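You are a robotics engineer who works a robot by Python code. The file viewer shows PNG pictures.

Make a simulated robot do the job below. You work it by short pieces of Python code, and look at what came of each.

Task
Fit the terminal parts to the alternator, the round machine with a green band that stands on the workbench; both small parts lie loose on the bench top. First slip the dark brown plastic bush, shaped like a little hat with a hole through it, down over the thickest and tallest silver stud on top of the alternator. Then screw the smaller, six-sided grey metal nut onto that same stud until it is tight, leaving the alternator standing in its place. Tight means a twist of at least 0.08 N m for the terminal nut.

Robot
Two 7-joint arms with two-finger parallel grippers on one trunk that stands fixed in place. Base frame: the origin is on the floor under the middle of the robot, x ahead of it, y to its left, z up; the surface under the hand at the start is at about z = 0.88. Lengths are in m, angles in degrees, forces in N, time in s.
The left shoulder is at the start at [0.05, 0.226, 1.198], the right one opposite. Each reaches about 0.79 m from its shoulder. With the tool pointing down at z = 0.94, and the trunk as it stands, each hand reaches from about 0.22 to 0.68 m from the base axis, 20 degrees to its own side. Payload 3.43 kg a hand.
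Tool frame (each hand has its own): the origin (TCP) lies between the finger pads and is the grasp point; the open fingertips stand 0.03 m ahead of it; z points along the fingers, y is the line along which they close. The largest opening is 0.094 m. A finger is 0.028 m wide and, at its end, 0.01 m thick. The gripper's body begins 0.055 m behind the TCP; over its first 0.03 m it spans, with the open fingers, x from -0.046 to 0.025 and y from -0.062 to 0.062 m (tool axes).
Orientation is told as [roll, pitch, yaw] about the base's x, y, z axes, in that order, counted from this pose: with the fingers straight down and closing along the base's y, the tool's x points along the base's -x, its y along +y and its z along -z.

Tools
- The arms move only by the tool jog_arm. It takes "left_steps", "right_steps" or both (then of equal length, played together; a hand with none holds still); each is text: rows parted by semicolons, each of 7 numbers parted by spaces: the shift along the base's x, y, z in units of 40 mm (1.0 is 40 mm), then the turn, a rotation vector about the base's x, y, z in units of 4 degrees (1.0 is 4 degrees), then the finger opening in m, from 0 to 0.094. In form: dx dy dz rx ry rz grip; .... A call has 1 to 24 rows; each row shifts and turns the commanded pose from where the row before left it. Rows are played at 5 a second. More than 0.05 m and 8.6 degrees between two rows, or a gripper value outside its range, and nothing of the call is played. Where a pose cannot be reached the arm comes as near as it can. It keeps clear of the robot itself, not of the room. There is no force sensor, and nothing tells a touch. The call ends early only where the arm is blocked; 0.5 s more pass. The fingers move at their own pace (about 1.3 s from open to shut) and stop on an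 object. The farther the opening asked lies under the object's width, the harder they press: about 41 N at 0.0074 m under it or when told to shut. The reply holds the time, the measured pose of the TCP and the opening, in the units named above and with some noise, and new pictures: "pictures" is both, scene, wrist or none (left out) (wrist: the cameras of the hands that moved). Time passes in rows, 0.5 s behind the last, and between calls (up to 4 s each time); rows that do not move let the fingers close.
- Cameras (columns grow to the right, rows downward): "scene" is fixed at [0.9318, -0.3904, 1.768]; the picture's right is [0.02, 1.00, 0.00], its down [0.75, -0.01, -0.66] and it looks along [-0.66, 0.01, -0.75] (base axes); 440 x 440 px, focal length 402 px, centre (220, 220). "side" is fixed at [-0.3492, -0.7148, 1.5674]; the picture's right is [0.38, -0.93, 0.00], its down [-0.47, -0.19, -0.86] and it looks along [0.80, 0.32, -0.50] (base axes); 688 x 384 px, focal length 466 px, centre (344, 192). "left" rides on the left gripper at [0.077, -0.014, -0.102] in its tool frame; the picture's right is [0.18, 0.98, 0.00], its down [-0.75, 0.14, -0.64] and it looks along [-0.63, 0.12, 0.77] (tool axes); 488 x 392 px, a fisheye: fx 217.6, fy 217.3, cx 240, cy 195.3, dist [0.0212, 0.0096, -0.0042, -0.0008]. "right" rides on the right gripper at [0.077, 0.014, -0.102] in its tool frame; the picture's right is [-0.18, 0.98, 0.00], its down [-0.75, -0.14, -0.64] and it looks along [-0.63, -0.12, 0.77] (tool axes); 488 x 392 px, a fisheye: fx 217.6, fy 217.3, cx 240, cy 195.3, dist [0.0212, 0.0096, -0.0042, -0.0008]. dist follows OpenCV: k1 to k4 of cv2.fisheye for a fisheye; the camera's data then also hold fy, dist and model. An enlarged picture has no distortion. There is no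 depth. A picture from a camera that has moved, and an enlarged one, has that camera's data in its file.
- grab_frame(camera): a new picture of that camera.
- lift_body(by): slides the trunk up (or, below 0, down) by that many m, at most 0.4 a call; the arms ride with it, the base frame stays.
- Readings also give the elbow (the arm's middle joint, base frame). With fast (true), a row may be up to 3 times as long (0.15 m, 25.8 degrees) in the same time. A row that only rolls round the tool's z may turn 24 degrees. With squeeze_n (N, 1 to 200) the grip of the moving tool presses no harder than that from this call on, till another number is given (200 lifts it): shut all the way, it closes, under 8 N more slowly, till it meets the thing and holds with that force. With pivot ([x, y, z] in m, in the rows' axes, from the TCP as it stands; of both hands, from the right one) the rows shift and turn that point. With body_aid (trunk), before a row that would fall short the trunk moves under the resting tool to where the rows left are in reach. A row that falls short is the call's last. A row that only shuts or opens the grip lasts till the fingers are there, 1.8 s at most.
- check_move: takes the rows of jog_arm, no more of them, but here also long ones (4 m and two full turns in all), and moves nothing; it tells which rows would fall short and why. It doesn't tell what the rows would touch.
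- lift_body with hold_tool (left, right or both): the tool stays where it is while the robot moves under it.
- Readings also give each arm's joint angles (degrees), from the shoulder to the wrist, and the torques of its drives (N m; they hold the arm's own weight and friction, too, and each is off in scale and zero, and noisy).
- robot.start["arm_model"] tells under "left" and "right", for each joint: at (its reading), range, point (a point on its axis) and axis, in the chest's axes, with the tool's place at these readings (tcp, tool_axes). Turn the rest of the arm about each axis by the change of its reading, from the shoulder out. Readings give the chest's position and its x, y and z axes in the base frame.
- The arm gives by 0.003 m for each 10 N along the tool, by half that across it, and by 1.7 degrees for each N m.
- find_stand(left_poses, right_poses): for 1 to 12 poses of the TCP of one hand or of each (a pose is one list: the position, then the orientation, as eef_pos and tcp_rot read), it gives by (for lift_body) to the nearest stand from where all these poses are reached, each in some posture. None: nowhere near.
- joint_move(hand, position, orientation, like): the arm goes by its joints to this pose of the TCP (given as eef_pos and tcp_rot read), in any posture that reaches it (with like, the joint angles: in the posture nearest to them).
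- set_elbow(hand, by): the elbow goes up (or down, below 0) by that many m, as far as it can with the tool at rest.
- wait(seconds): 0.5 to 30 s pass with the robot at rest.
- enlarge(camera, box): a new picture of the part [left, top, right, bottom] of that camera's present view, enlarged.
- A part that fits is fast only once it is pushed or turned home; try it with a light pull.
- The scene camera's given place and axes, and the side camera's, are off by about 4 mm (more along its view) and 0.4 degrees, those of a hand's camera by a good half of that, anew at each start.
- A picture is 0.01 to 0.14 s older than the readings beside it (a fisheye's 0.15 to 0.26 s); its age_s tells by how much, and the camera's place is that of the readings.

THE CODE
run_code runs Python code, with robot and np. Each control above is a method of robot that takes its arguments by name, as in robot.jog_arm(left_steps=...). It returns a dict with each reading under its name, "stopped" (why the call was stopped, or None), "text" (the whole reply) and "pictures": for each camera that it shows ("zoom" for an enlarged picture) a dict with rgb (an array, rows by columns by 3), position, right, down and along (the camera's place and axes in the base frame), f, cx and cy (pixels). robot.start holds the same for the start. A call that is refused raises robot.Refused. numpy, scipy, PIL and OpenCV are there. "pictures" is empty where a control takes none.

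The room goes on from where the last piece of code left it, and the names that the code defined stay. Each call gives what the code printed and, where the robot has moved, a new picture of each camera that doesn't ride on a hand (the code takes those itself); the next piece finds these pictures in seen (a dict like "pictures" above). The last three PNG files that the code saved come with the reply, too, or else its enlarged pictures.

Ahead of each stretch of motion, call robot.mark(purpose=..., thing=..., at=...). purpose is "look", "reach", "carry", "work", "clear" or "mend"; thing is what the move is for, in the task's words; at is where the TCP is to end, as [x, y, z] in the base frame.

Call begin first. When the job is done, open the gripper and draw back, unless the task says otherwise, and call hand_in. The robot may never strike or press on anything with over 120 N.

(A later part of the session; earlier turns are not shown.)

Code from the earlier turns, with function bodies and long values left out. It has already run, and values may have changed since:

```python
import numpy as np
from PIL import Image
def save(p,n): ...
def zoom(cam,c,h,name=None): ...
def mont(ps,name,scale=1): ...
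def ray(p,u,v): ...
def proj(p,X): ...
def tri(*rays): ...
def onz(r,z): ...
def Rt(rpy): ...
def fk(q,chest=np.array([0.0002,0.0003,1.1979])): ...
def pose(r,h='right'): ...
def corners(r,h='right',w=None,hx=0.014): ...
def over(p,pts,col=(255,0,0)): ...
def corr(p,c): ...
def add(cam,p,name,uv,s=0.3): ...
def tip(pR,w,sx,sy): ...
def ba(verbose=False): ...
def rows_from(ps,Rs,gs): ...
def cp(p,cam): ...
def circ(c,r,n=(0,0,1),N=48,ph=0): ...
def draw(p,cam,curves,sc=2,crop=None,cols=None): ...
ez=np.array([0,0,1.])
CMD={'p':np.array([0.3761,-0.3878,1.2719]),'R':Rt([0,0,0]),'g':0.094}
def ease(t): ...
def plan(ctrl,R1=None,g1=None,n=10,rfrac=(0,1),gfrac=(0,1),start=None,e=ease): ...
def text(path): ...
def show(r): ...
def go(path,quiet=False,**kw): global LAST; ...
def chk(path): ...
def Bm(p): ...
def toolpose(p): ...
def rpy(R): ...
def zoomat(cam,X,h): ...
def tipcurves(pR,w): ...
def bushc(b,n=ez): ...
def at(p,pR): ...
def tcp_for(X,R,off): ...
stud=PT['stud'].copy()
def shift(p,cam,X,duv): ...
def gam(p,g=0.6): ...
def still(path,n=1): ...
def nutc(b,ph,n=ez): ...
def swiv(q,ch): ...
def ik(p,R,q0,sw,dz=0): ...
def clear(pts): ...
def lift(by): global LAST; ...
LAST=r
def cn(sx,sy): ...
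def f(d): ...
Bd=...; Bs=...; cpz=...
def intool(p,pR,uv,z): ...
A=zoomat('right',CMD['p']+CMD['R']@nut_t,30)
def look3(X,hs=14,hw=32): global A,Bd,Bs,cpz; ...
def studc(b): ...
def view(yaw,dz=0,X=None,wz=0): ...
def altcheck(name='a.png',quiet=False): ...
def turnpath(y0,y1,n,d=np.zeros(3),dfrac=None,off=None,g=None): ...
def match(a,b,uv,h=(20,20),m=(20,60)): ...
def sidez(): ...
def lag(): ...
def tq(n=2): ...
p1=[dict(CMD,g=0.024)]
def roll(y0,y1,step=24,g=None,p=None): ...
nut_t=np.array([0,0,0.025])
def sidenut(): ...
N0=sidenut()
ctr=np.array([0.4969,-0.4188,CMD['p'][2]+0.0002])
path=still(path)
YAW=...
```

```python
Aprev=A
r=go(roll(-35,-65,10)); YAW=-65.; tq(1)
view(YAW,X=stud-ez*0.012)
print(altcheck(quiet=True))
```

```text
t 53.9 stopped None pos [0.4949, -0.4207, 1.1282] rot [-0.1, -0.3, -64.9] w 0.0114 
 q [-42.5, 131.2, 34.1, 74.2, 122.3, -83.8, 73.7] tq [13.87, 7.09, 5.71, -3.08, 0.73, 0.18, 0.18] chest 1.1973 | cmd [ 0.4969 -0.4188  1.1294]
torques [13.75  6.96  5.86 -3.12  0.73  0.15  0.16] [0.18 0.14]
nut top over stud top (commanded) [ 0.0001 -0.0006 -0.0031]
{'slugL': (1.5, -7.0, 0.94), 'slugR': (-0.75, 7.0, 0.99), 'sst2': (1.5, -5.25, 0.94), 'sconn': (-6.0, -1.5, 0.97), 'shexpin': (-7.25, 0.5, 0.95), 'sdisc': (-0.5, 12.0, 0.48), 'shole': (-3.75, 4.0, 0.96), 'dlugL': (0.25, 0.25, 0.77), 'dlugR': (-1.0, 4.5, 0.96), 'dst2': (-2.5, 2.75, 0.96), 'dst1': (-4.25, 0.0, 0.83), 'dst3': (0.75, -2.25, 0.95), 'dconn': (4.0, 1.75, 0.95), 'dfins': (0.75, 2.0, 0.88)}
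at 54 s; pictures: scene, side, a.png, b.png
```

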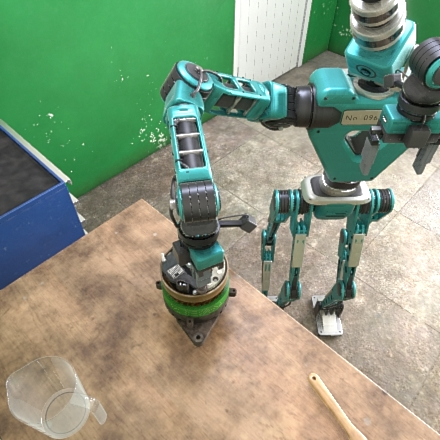

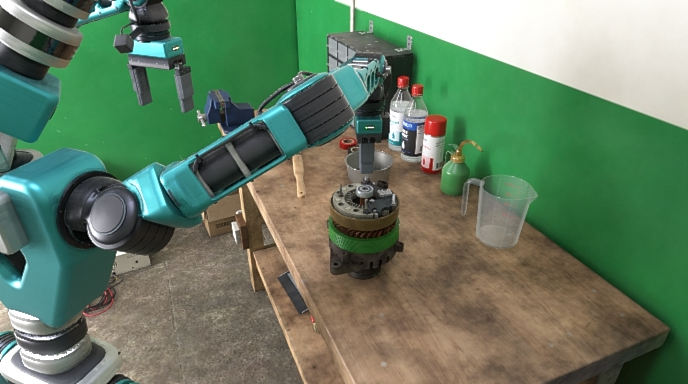

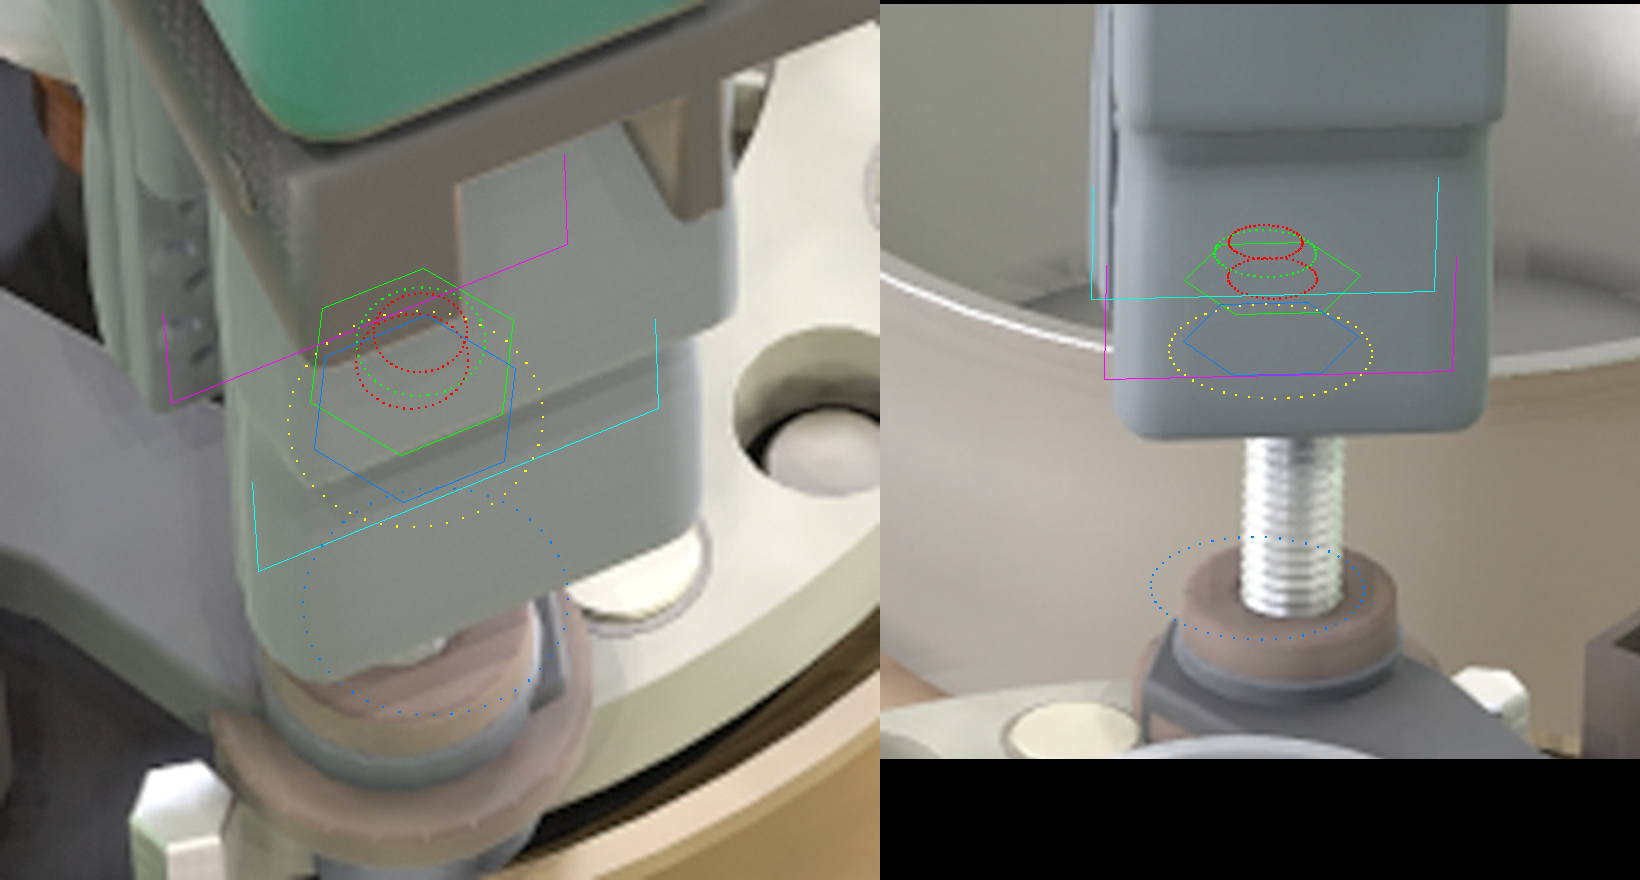

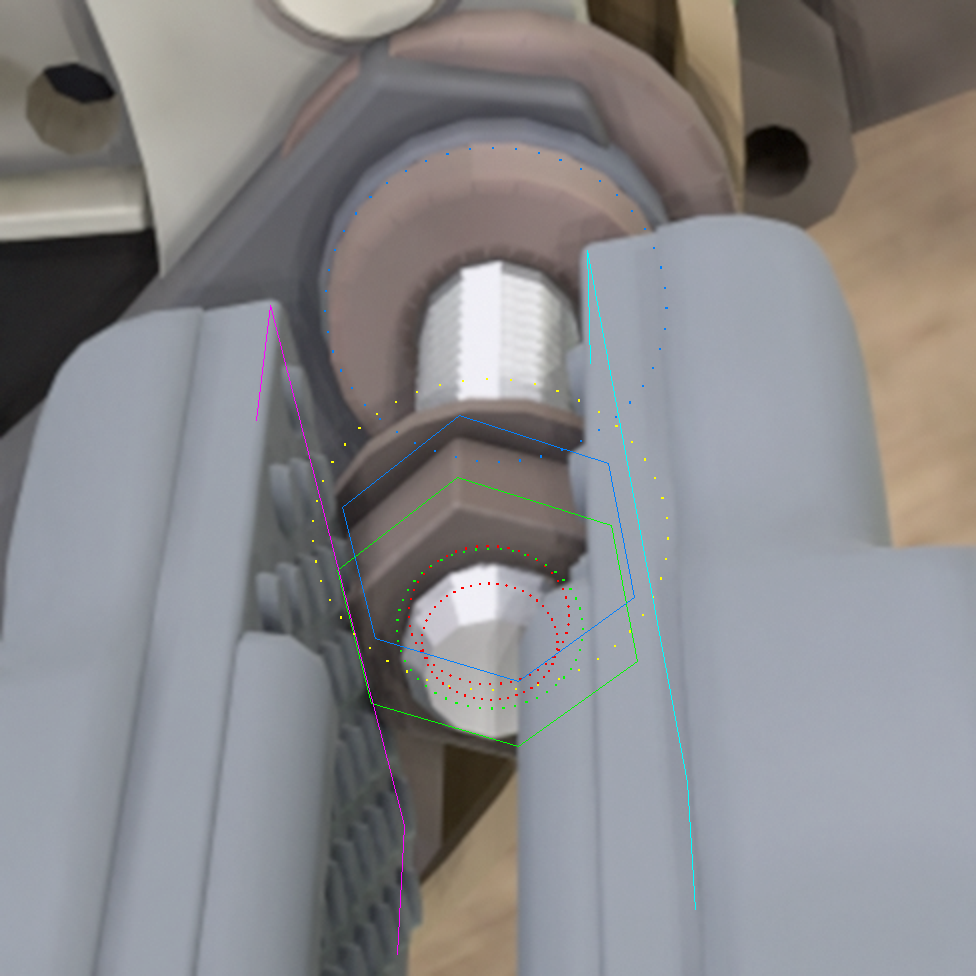

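```python
r=go(still(roll(-65,-155,15))); YAW=-155.; tq(1)
N1=sidenut()
def crop(p,box,sc=3):
    I=Image.fromarray(gam(p,.7)['rgb']).crop(box); return {'rgb':np.array(I.resize((I.width*sc,I.height*sc),Image.BICUBIC))}
view(YAW,X=stud-ez*0.012)
mont([crop(N0,(244,60,444,384)),crop(N1,(244,60,444,384))],'c.png')
print(altcheck(quiet=True))
```

```text
t 55.9 stopped None pos [0.497, -0.421, 1.1287] rot [0.2, 0.1, -154.7] w 0.0114 
 q [-37.9, 137.6, 21.0, 74.1, 132.6, -77.8, 158.7] tq [12.31, 6.23, 4.2, -3.75, 0.65, -0.49, 0.17] chest 1.1973 | cmd [ 0.4969 -0.4188  1.1294]
torques [12.47  6.07  4.3  -3.59  0.61 -0.47  0.16] [0.17 0.15]
nut top over stud top (commanded) [ 0.0001 -0.0006 -0.0031]
{'slugL': (1.25, -5.75, 0.96), 'slugR': (-0.5, 6.0, 0.99), 'sst2': (1.25, -4.5, 0.95), 'sconn': (-5.0, -1.25, 0.97), 'shexpin': (-6.0, 0.25, 0.98), 'sdisc': (-3.0, 12.0, 0.47), 'shole': (-12.0, 12.0, 0.43), 'dlugL': (0.0, -0.25, 0.79), 'dlugR': (-0.75, 3.75, 0.97), 'dst2': (-2.0, 2.0, 0.97), 'dst1': (-3.5, 0.0, 0.84), 'dst3': (0.75, -1.75, 0.96), 'dconn': (3.25, 1.5, 0.96), 'dfins': (0.75, 1.75, 0.91)}
at 56 s; pictures: scene, side, a.png, b.png, c.png
```

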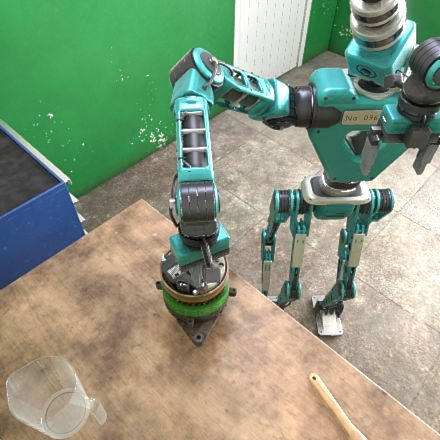

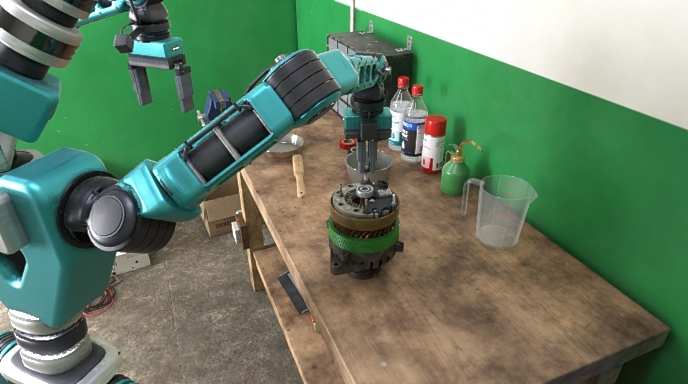

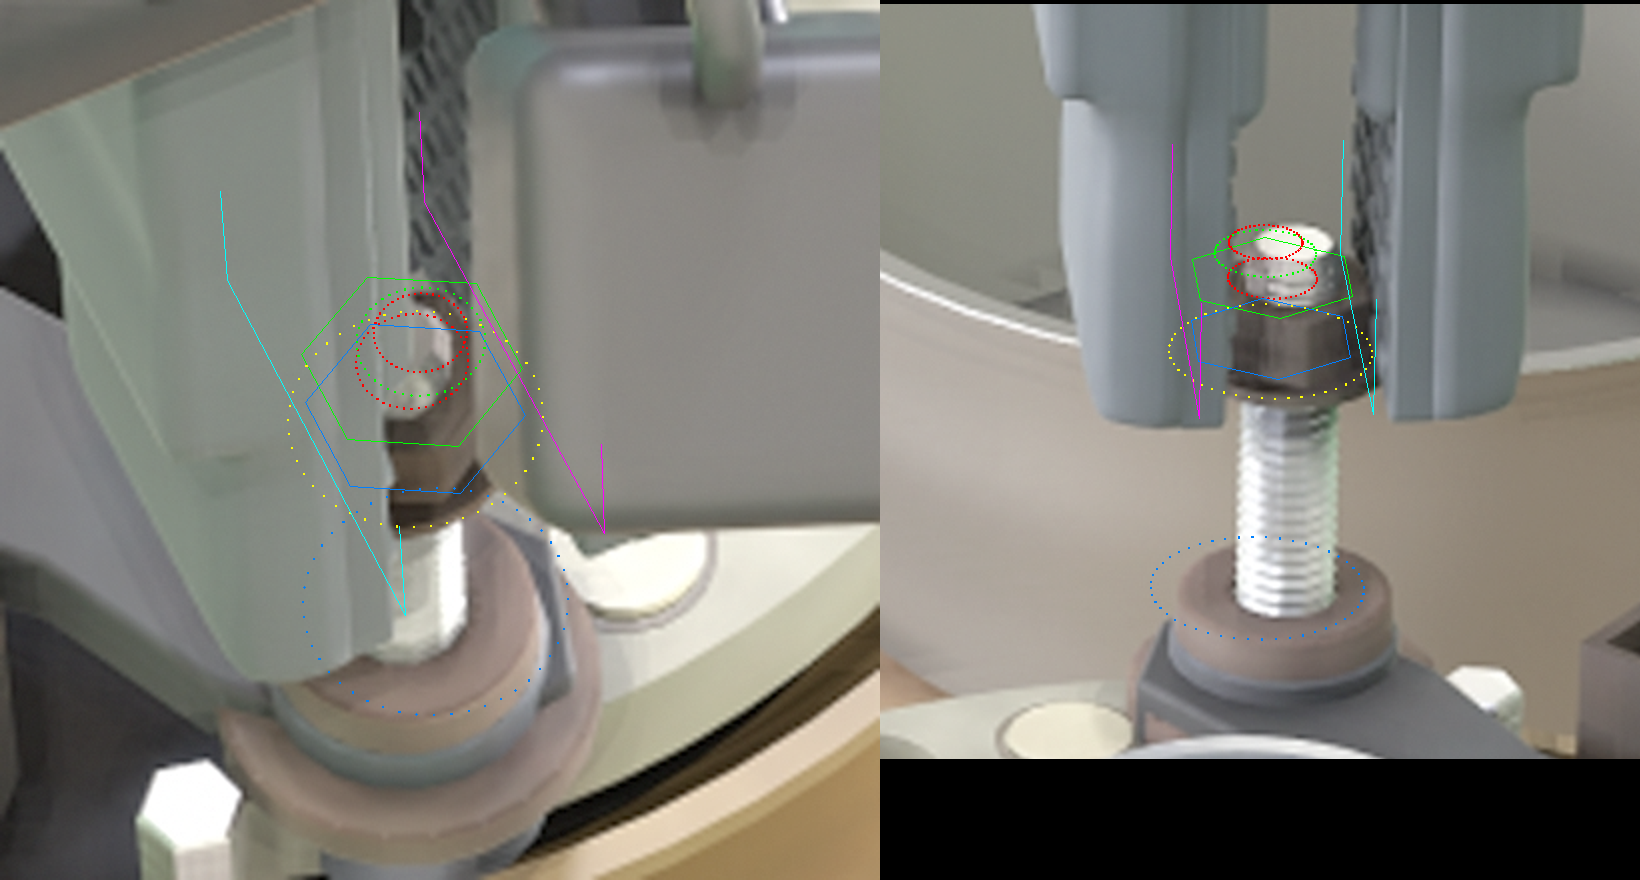

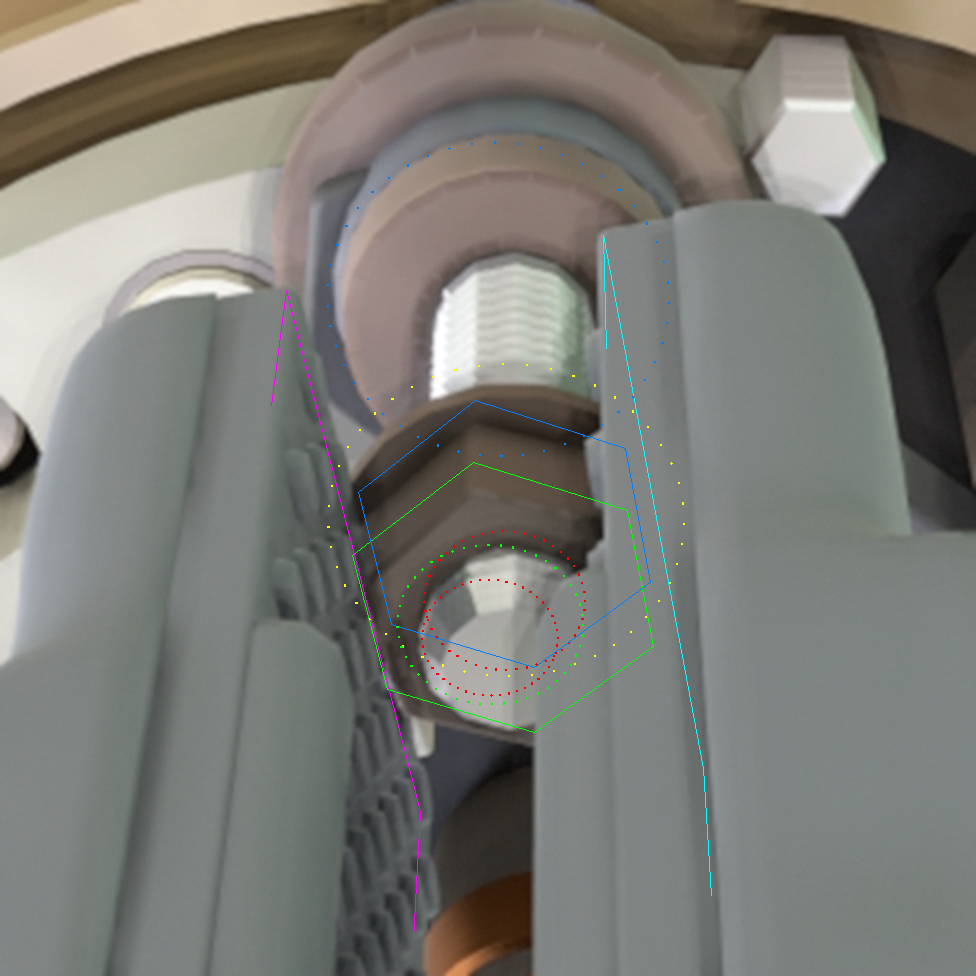

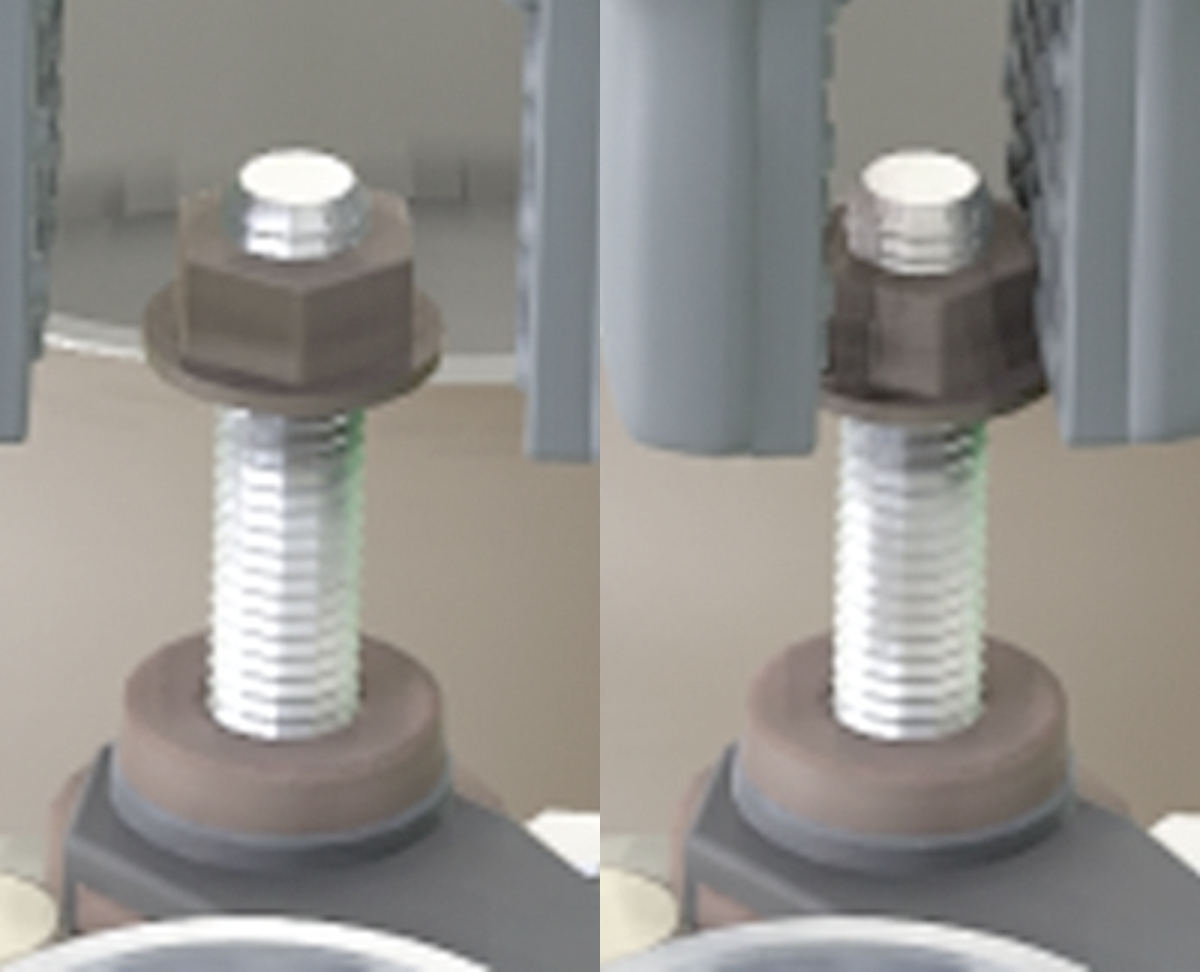

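```python
home=np.array([0.49685,-0.4182,0]); tang=np.array([-0.325,0.946,0]); PITCH=0.00125
NT=1.1033   # nut's top
def salt():
    robot.grab_frame(camera='scene'); o=altcheck(quiet=True); return -0.34e-3*(o['slugR'][1]-o['slugL'][1])/2,min(o['slugR'][2],o['slugL'][2])
def prof(total,n):
    w=np.ones(n); w[0]=w[-1]=0.55; u=np.cumsum(w)/w.sum(); assert abs(total)*w.max()/w.sum()<24; return u
def back(y1,dx=0.0):
    global YAW
    s,c=salt(); tgt=home+tang*s+np.array([dx,0,NT+0.0260]); p0=CMD['p'].copy(); n=int(np.ceil(abs(y1-YAW)/23.5+0.9))
    path=[dict(CMD,g=0.022)]+[{'p':p0+(tgt-p0)*u,'R':Rt([0,0,YAW+(y1-YAW)*u]),'g':0.022} for u in prof(y1-YAW,n)]
    r=go(path,quiet=True); YAW=float(y1); return r
def stroke(y1,close=True,lead=0.0010,sq=25):
    global YAW,NT
    p0=CMD['p'].copy(); adv=PITCH*(YAW-y1)/360; n=int(np.ceil(abs(y1-YAW)/23.5+0.9)); tgt=home+tang*lead
    path=[dict(CMD,g=0.0)] if close else []
    for i,u in enumerate(prof(y1-YAW,n)):
        a=min(1,(i+1)/3); p=p0+(tgt-p0)*a; p[2]=p0[2]-adv*u
        path.append({'p':p,'R':Rt([0,0,YAW+(y1-YAW)*u]),'g':0.0})
    r=go(path,quiet=True,squeeze_n=sq); YAW=float(y1); NT-=adv
    print('t',r['t'],'NT %.4f'%NT,'pos',r['right_eef_pos'],'rot',r['right_tcp_rot'],'w',r['right_width'],'q7',r['right_joint angles'][6],'tq',r['right_joint torques'],'s %.1f'%(salt()[0]*1000))
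    return r
robot.mark(purpose='work',thing='grey metal nut',at=[float(home[0]),float(home[1]),NT+0.025])
try:
    r=back(145); show(r)
    view(YAW,X=stud-ez*0.012); Image.open('b.png').save('open.png')
    r=stroke(-155)
    view(YAW,X=stud-ez*0.012); N2=sidenut()
    mont([crop(N1,(244,60,444,384)),crop(N2,(244,60,444,384))],'a.png')
except robot.Refused as e: print('refused',e)
```

```text
t 60.0 stopped None pos [0.4955, -0.4207, 1.1304] rot [0.1, -0.2, 145.2] w 0.0223 
 q [-51.3, 125.4, 51.7, 73.8, 111.8, -91.4, -133.2] tq [12.27, 4.47, 5.4, -2.59, 0.03, -0.12, -0.01] chest 1.1978 | cmd [ 0.4975 -0.4201  1.1293]
nut top over stud top (commanded) [ 0.0007 -0.0019 -0.0032]
t 64.0 NT 1.1023 pos [0.4947, -0.4193, 1.1269] rot [0.1, 0.0, -154.5] w 0.0116 q7 159.0 tq [11.52, 5.22, 3.68, -2.98, 0.38, -0.11, 0.17] s -0.0
nut top over stud top (commanded) [-0.0003  0.0009 -0.0042]
at 64 s; pictures: scene, side, open.png, b.png, a.png
```

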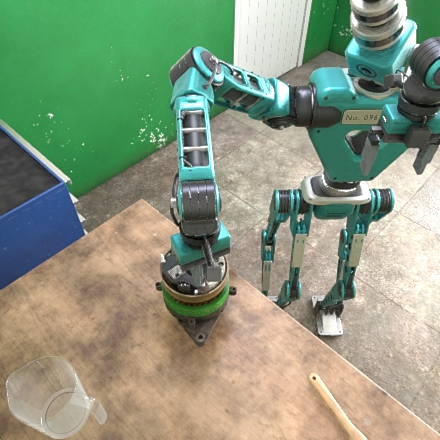

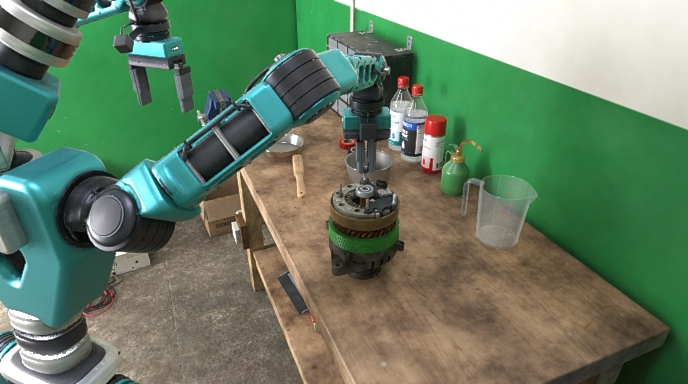

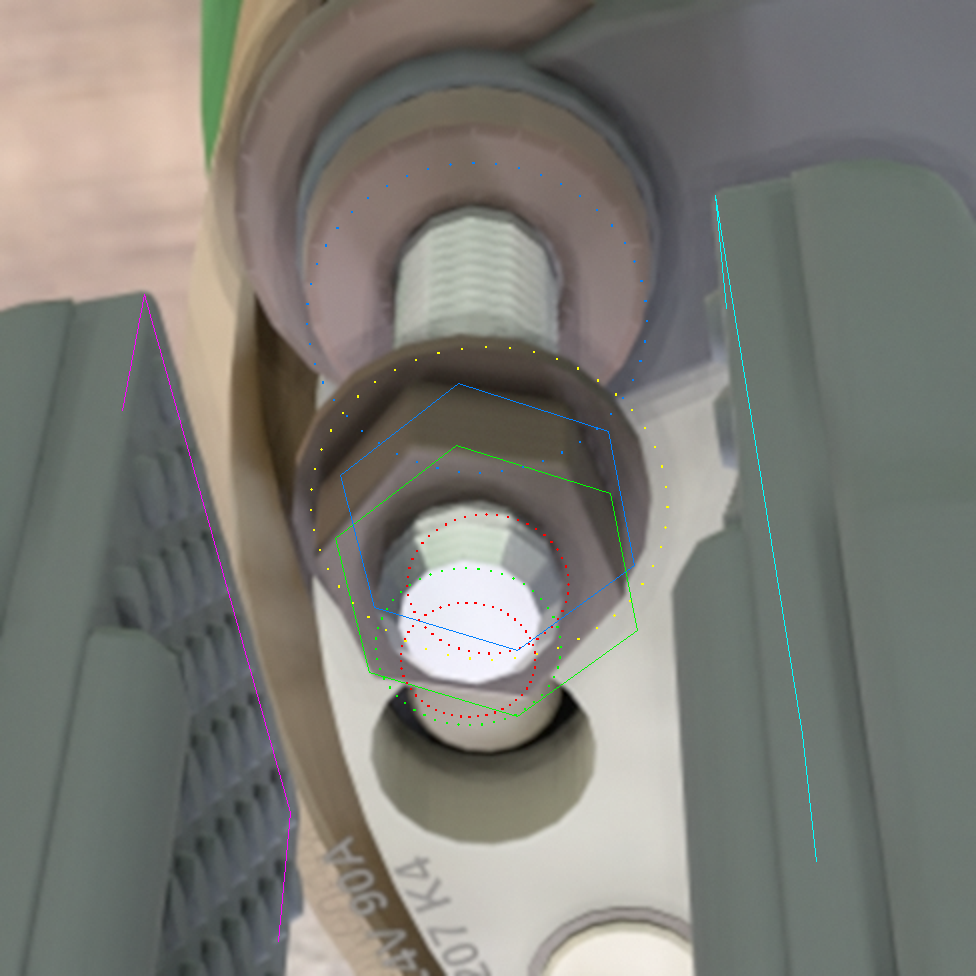

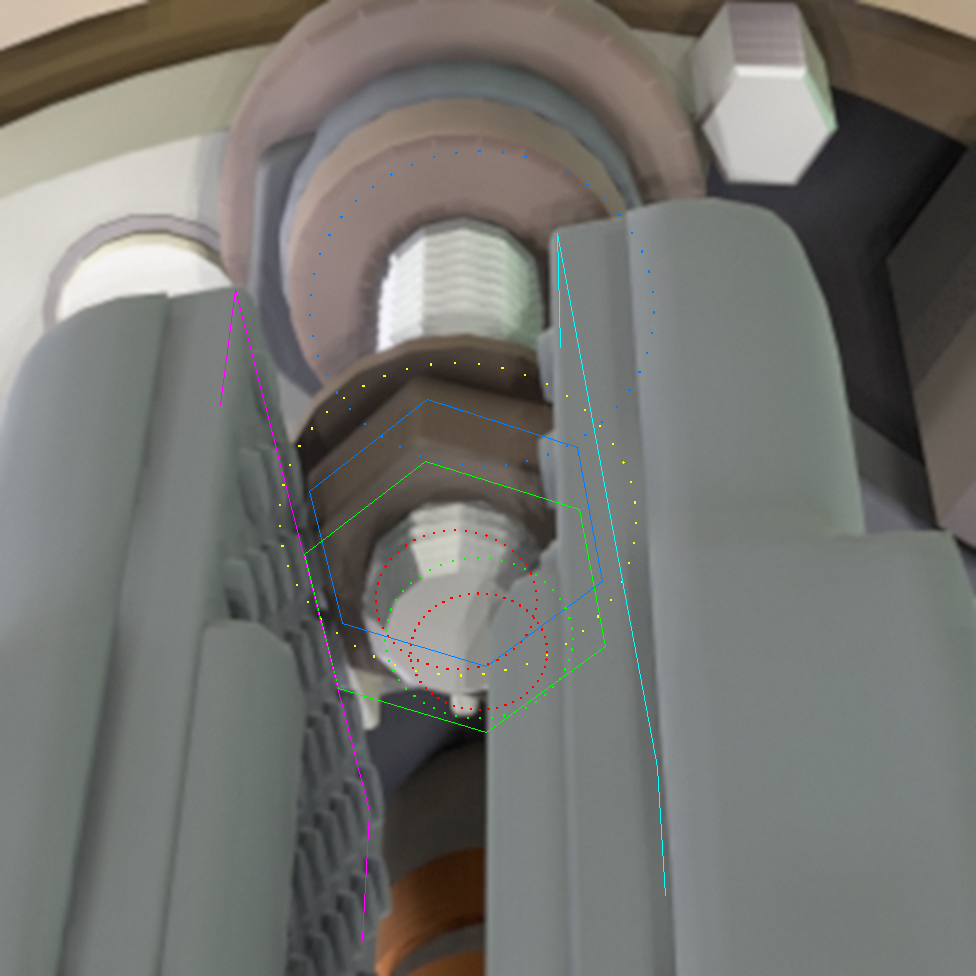

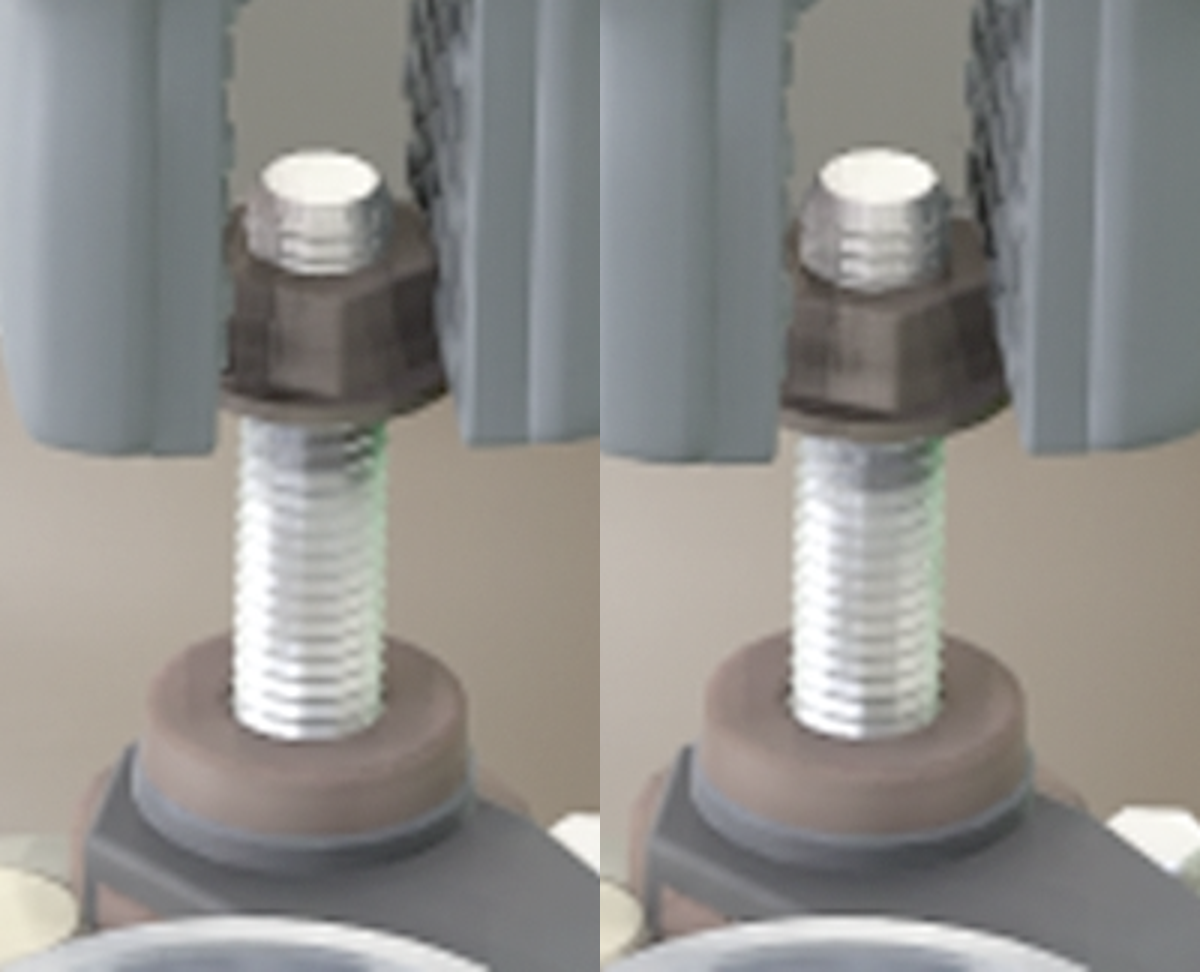

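```python
SN=[N2]
def cycles(k,y1=150,pics=True):
    ims=[]
    for i in range(k):
        r=back(y1,dx=0.0006)
        if r['stopped']: return False
        if pics:
            X=np.array([stud[0],stud[1],NT]); s,_=salt(); X=X+tang*s
            b=zoomat('scene',X,9); ims.append(draw(gam(b,.75),'scene',nutc(X,y1)[1:2],1))
        r=stroke(-155); SN.append(sidenut())
        t7=r['right_joint torques'][6]
        if r['stopped'] or not(0.07<t7<0.25) or not(0.0102<r['right_width']<0.0121): print('STOP'); break
    if pics: mont(ims,'open.png')
    mont([crop(p,(264,60,424,384),2) for p in SN[-(i+2):]],'c.png')
robot.mark(purpose='work',thing='grey metal nut',at=[float(home[0]),float(home[1]),NT+0.023])
cycles(3)
look3(np.array([stud[0],stud[1],NT-0.004]),14,30); nw=cpz[0]+cpz[1]@np.array([0,0,0.0256]); mont([draw(gam(A,.8),'right',nutc(nw,YAW),1)],'b.png')
```

```text
t 71.9 NT 1.1012 pos [0.4951, -0.4188, 1.1273] rot [0.2, 0.2, -154.7] w 0.0111 q7 159.4 tq [12.12, 5.45, 3.99, -3.05, 0.59, -0.53, 0.18] s -0.5
t 79.9 NT 1.1001 pos [0.4956, -0.4175, 1.1262] rot [-0.4, 0.1, -154.9] w 0.0119 q7 159.4 tq [12.04, 5.81, 3.67, -4.39, -0.26, -0.28, -0.03] s 0.9
STOP
at 80 s; pictures: scene, side, open.png, c.png, b.png
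```

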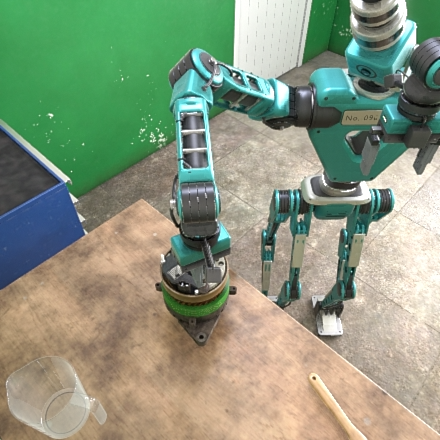

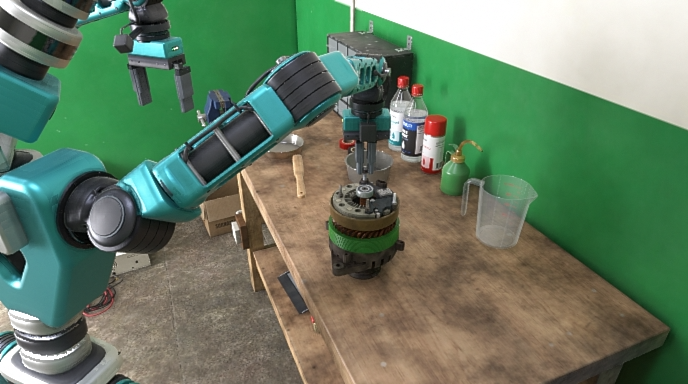

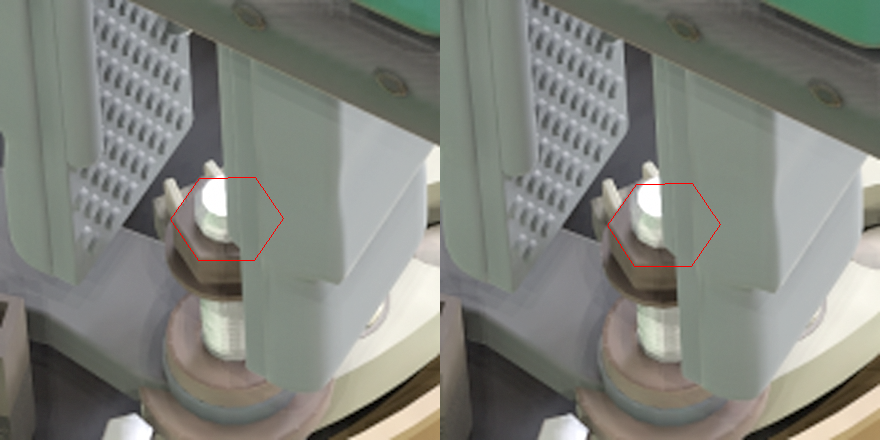

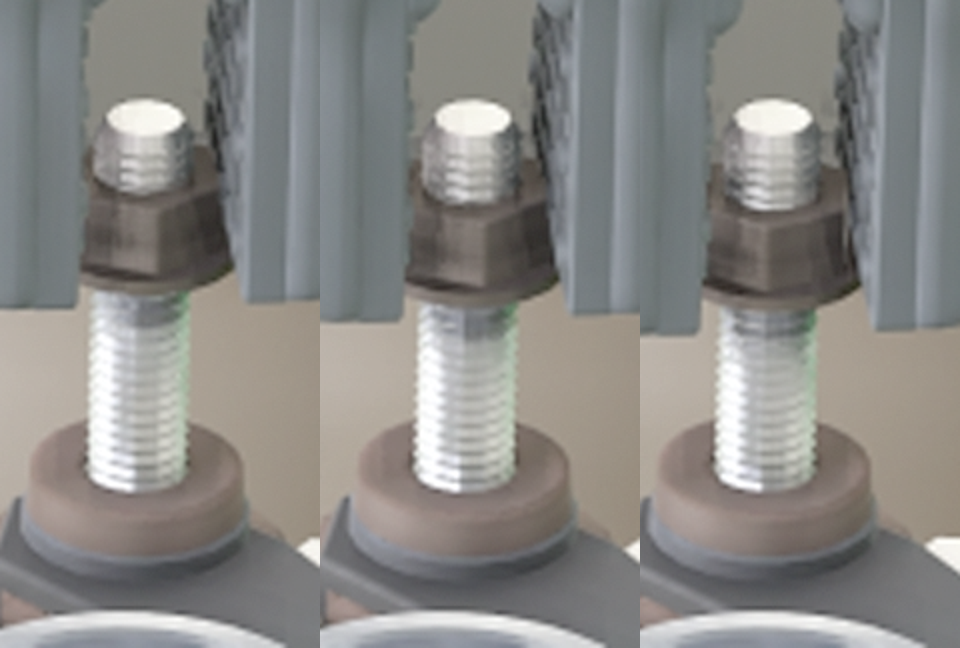

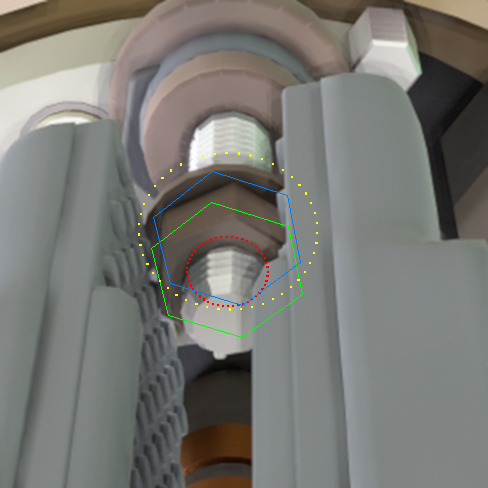

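```python
NT=1.1012-0.00045
robot.mark(purpose='work',thing='grey metal nut',at=[float(home[0]),float(home[1]),NT+0.0255])
s,c=salt(); tgt=home+tang*s+np.array([0.0003,0,NT+0.0255]); p0=CMD['p'].copy()
path=[dict(CMD,g=0.022)]+[{'p':p0+(tgt-p0)*u,'R':Rt([0,0,-155+45*u]),'g':0.022} for u in (0.3,0.72,1)]
r=go(still(path,1)); YAW=-110.
def wv(name,ph=None):
    look3(np.array([stud[0],stud[1],NT-0.004]),14,28); nw=cpz[0]+cpz[1]@np.array([0,0,0.0251])
    im=draw(gam(A,.75),'right',nutc(nw,YAW if ph is None else ph)[1:2],2); mont([im],name); return im
wv('b.png')
mont([gam(Bs,.75),gam(Bd,.75)],'a.png',1.5)
```

```text
t 81.6 stopped None pos [0.494, -0.4184, 1.1262] rot [-0.1, -0.2, -109.5] w 0.0218 
 q [-40.6, 133.4, 28.8, 74.6, 126.1, -81.1, 116.9] tq [11.99, 5.34, 4.73, -3.81, 0.11, -0.11, -0.01] chest 1.1971 | cmd [ 0.4969 -0.4174  1.1262]
at 82 s; pictures: scene, side, b.png, a.png
```

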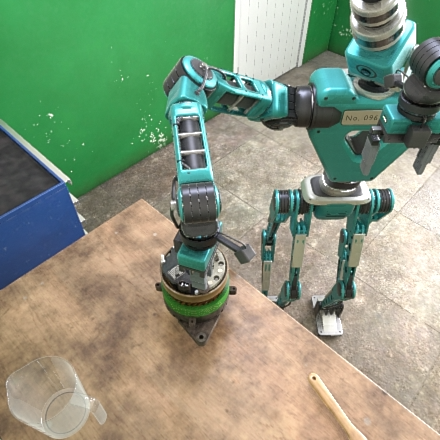

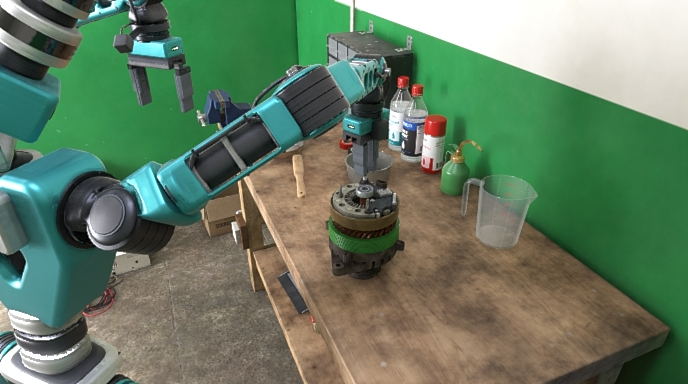

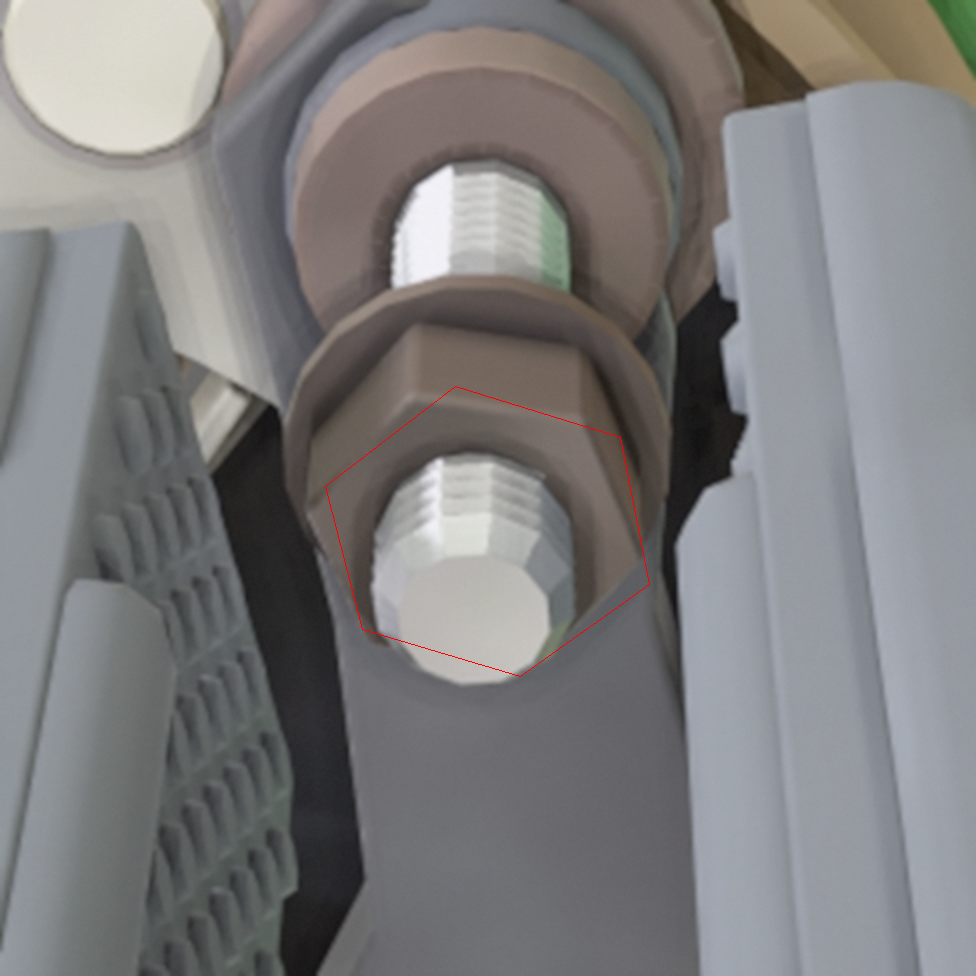

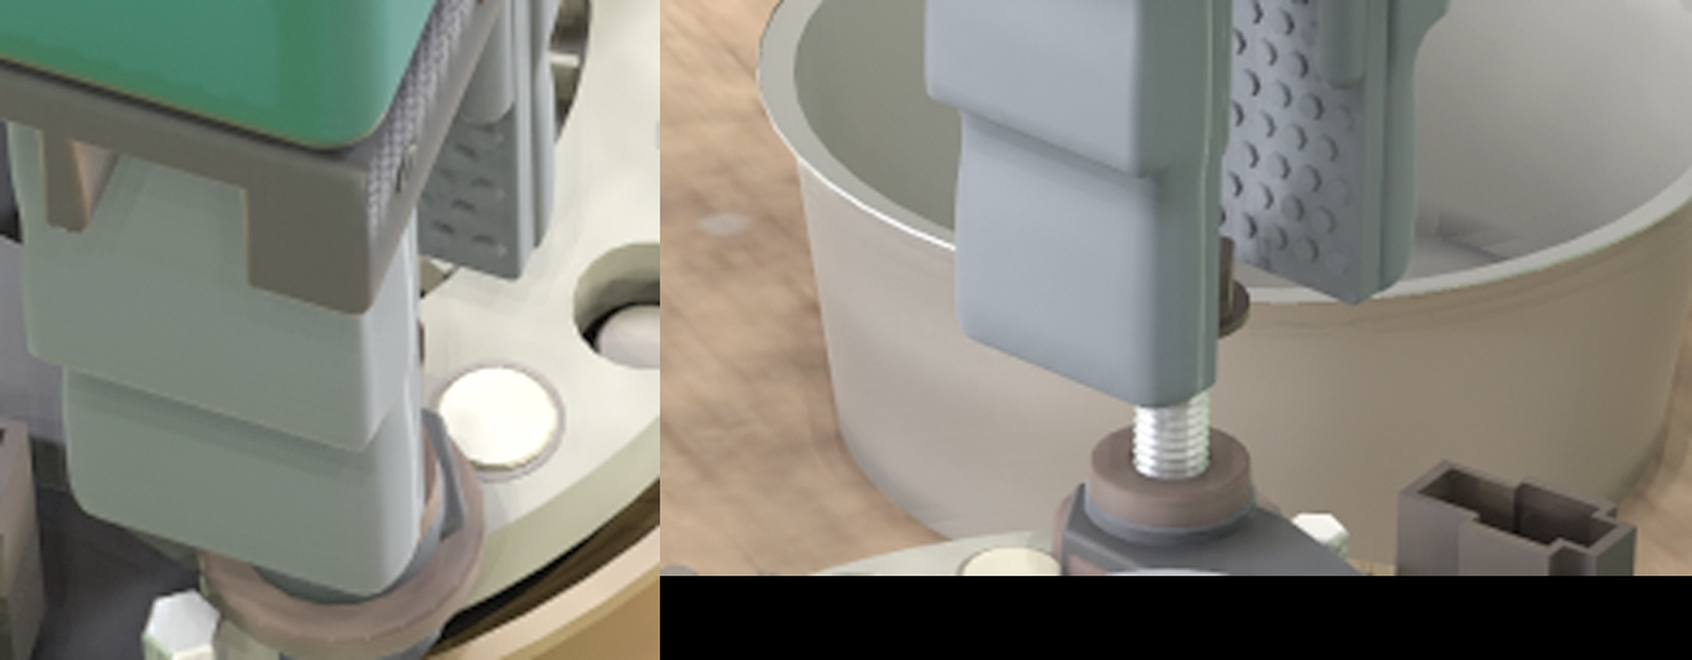

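```python
def phase(pix):
    q=cp(A,'right'); V=[onz(ray(q,(u+.5)/2-.5,(v+.5)/2-.5),NT+0.0006) for u,v in pix]
    out=[]
    for a,b in zip(V[:-1],V[1:]):
        d=b-a; out.append((round(np.degrees(np.arctan2(d[1],d[0]))%60,1),round(np.linalg.norm(d)*1000,2)))
    return out,V
o,V=phase([(307,510),(412,398),(581,415),(645,562)]); print(o,(V[0]+V[3])/2,CMD['p'])
ph=-120+np.mean([k[0] for k in o]); print(ph)
c=(V[0]+V[3])/2; tgt=np.array([c[0],c[1],CMD['p'][2]])
path=[{'p':CMD['p']+(tgt-CMD['p'])*u,'R':Rt([0,0,-110+(ph+110)*u]),'g':0.022-0.003*u} for u in (0.5,1)]
path+=[dict(path[-1],g=0.0)]; path=still(path)
r=go(path,squeeze_n=200); YAW=ph
i0=wv('b.png')
r=go(roll(YAW,YAW-8,4,p=CMD['p']+tang*0.0006)); YAW-=8; tq(1)
i1=wv('b.png'); mont([i0,i1],'b.png',0.8); print(salt())
```

```text
[(np.float64(19.0), np.float64(6.68)), (np.float64(23.0), np.float64(6.69)), (np.float64(20.9), np.float64(7.26))] [ 0.4965 -0.4171  1.1013] [ 0.4969 -0.4174  1.1262]
-99.03333333333333
t 83.0 stopped None pos [0.4963, -0.418, 1.1249] rot [0.1, -0.1, -99.0] w 0.011 
 q [-41.1, 132.7, 30.3, 74.8, 125.0, -81.8, 106.9] tq [12.46, 5.82, 4.64, -4.02, -0.19, 0.13, -0.05] chest 1.1971 | cmd [ 0.4965 -0.4171  1.1262]
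t 83.8 stopped None pos [0.4947, -0.4191, 1.1253] rot [0.1, -0.2, -106.5] w 0.0109 
 q [-40.5, 133.2, 29.1, 75.1, 125.5, -81.1, 114.3] tq [12.12, 5.43, 4.43, -2.5, 0.67, -0.4, 0.22] chest 1.1971 | cmd [ 0.4963 -0.4165  1.1262]
torques [12.01  5.56  4.53 -2.6   0.68 -0.44  0.21] [0.22 0.2 ]
(8.5e-05, 0.98)
at 84 s; pictures: scene, side, b.png
```

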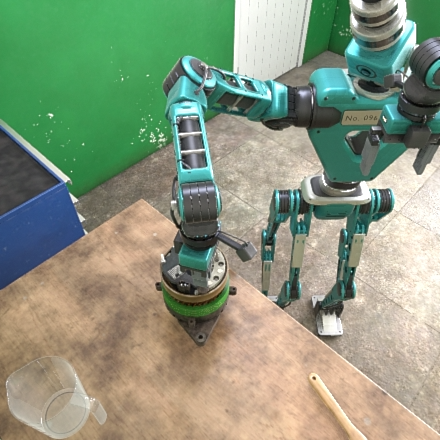

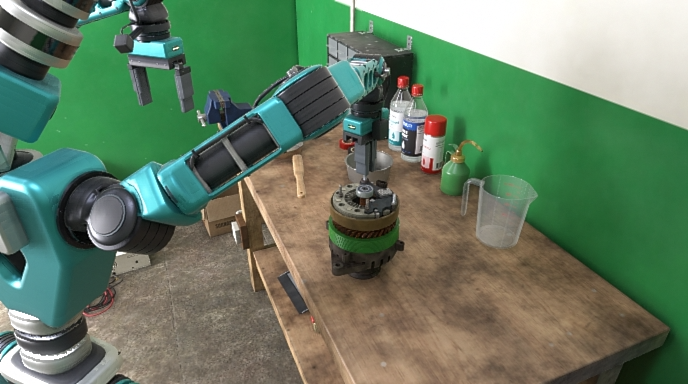

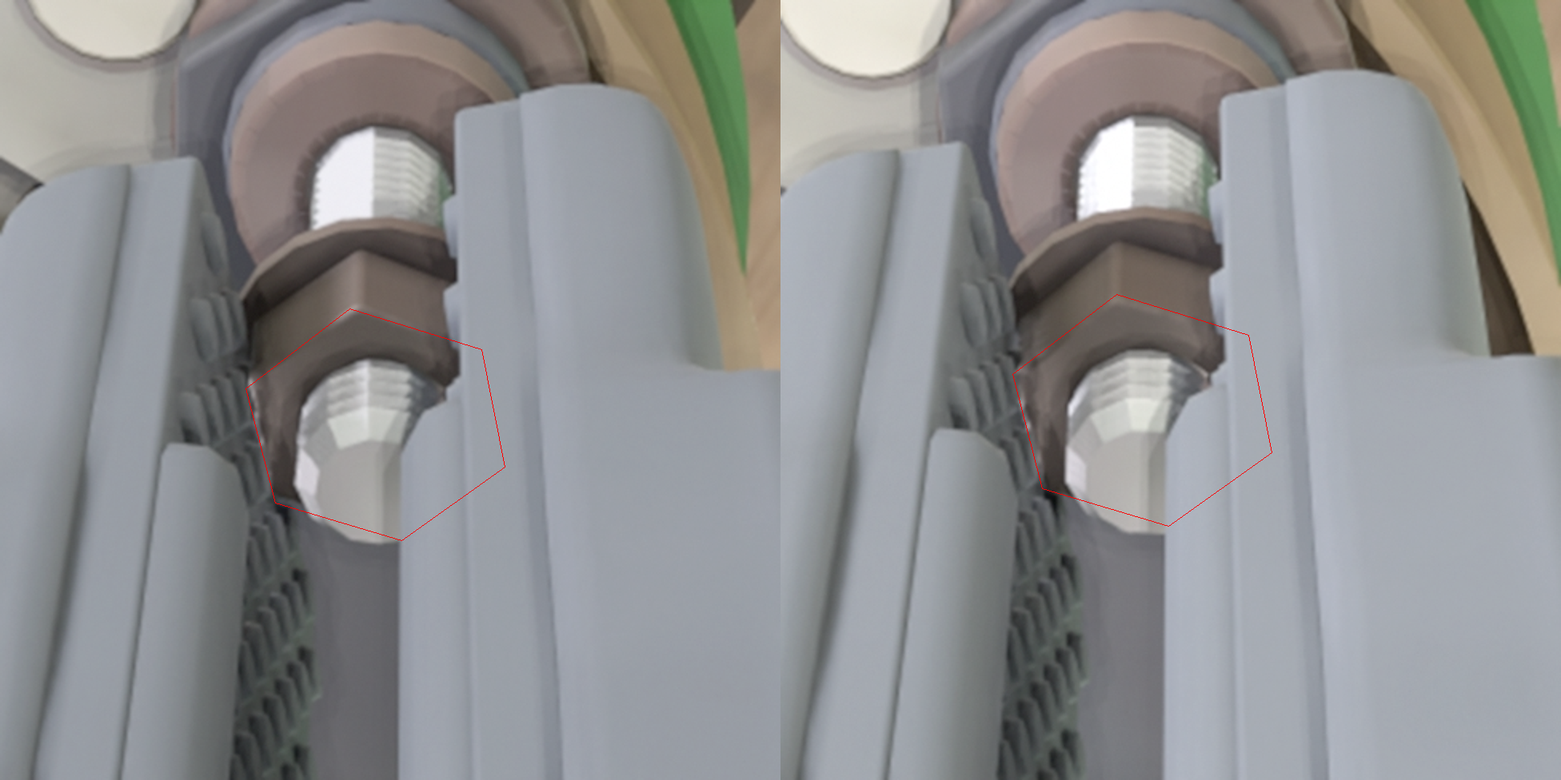

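```python
r=go(roll(YAW,YAW-7,3.5,p=CMD['p']+tang*0.0005)); YAW-=7; tq(1)
i2=wv('b.png'); mont([i1,i2],'b.png',0.8); print(salt())
```

```text
t 85.0 stopped None pos [0.495, -0.4193, 1.1253] rot [0.3, -0.2, -113.3] w 0.0114 
 q [-40.1, 133.6, 28.1, 75.1, 126.3, -80.6, 120.7] tq [11.85, 5.93, 4.75, -2.03, 1.3, -0.66, 0.37] chest 1.1971 | cmd [ 0.4961 -0.416   1.1262]
torques [11.7   5.99  4.78 -2.1   1.3  -0.69  0.34] [0.37 0.32]
(-0.00051, 0.98)
at 86 s; pictures: scene, side, b.png
```

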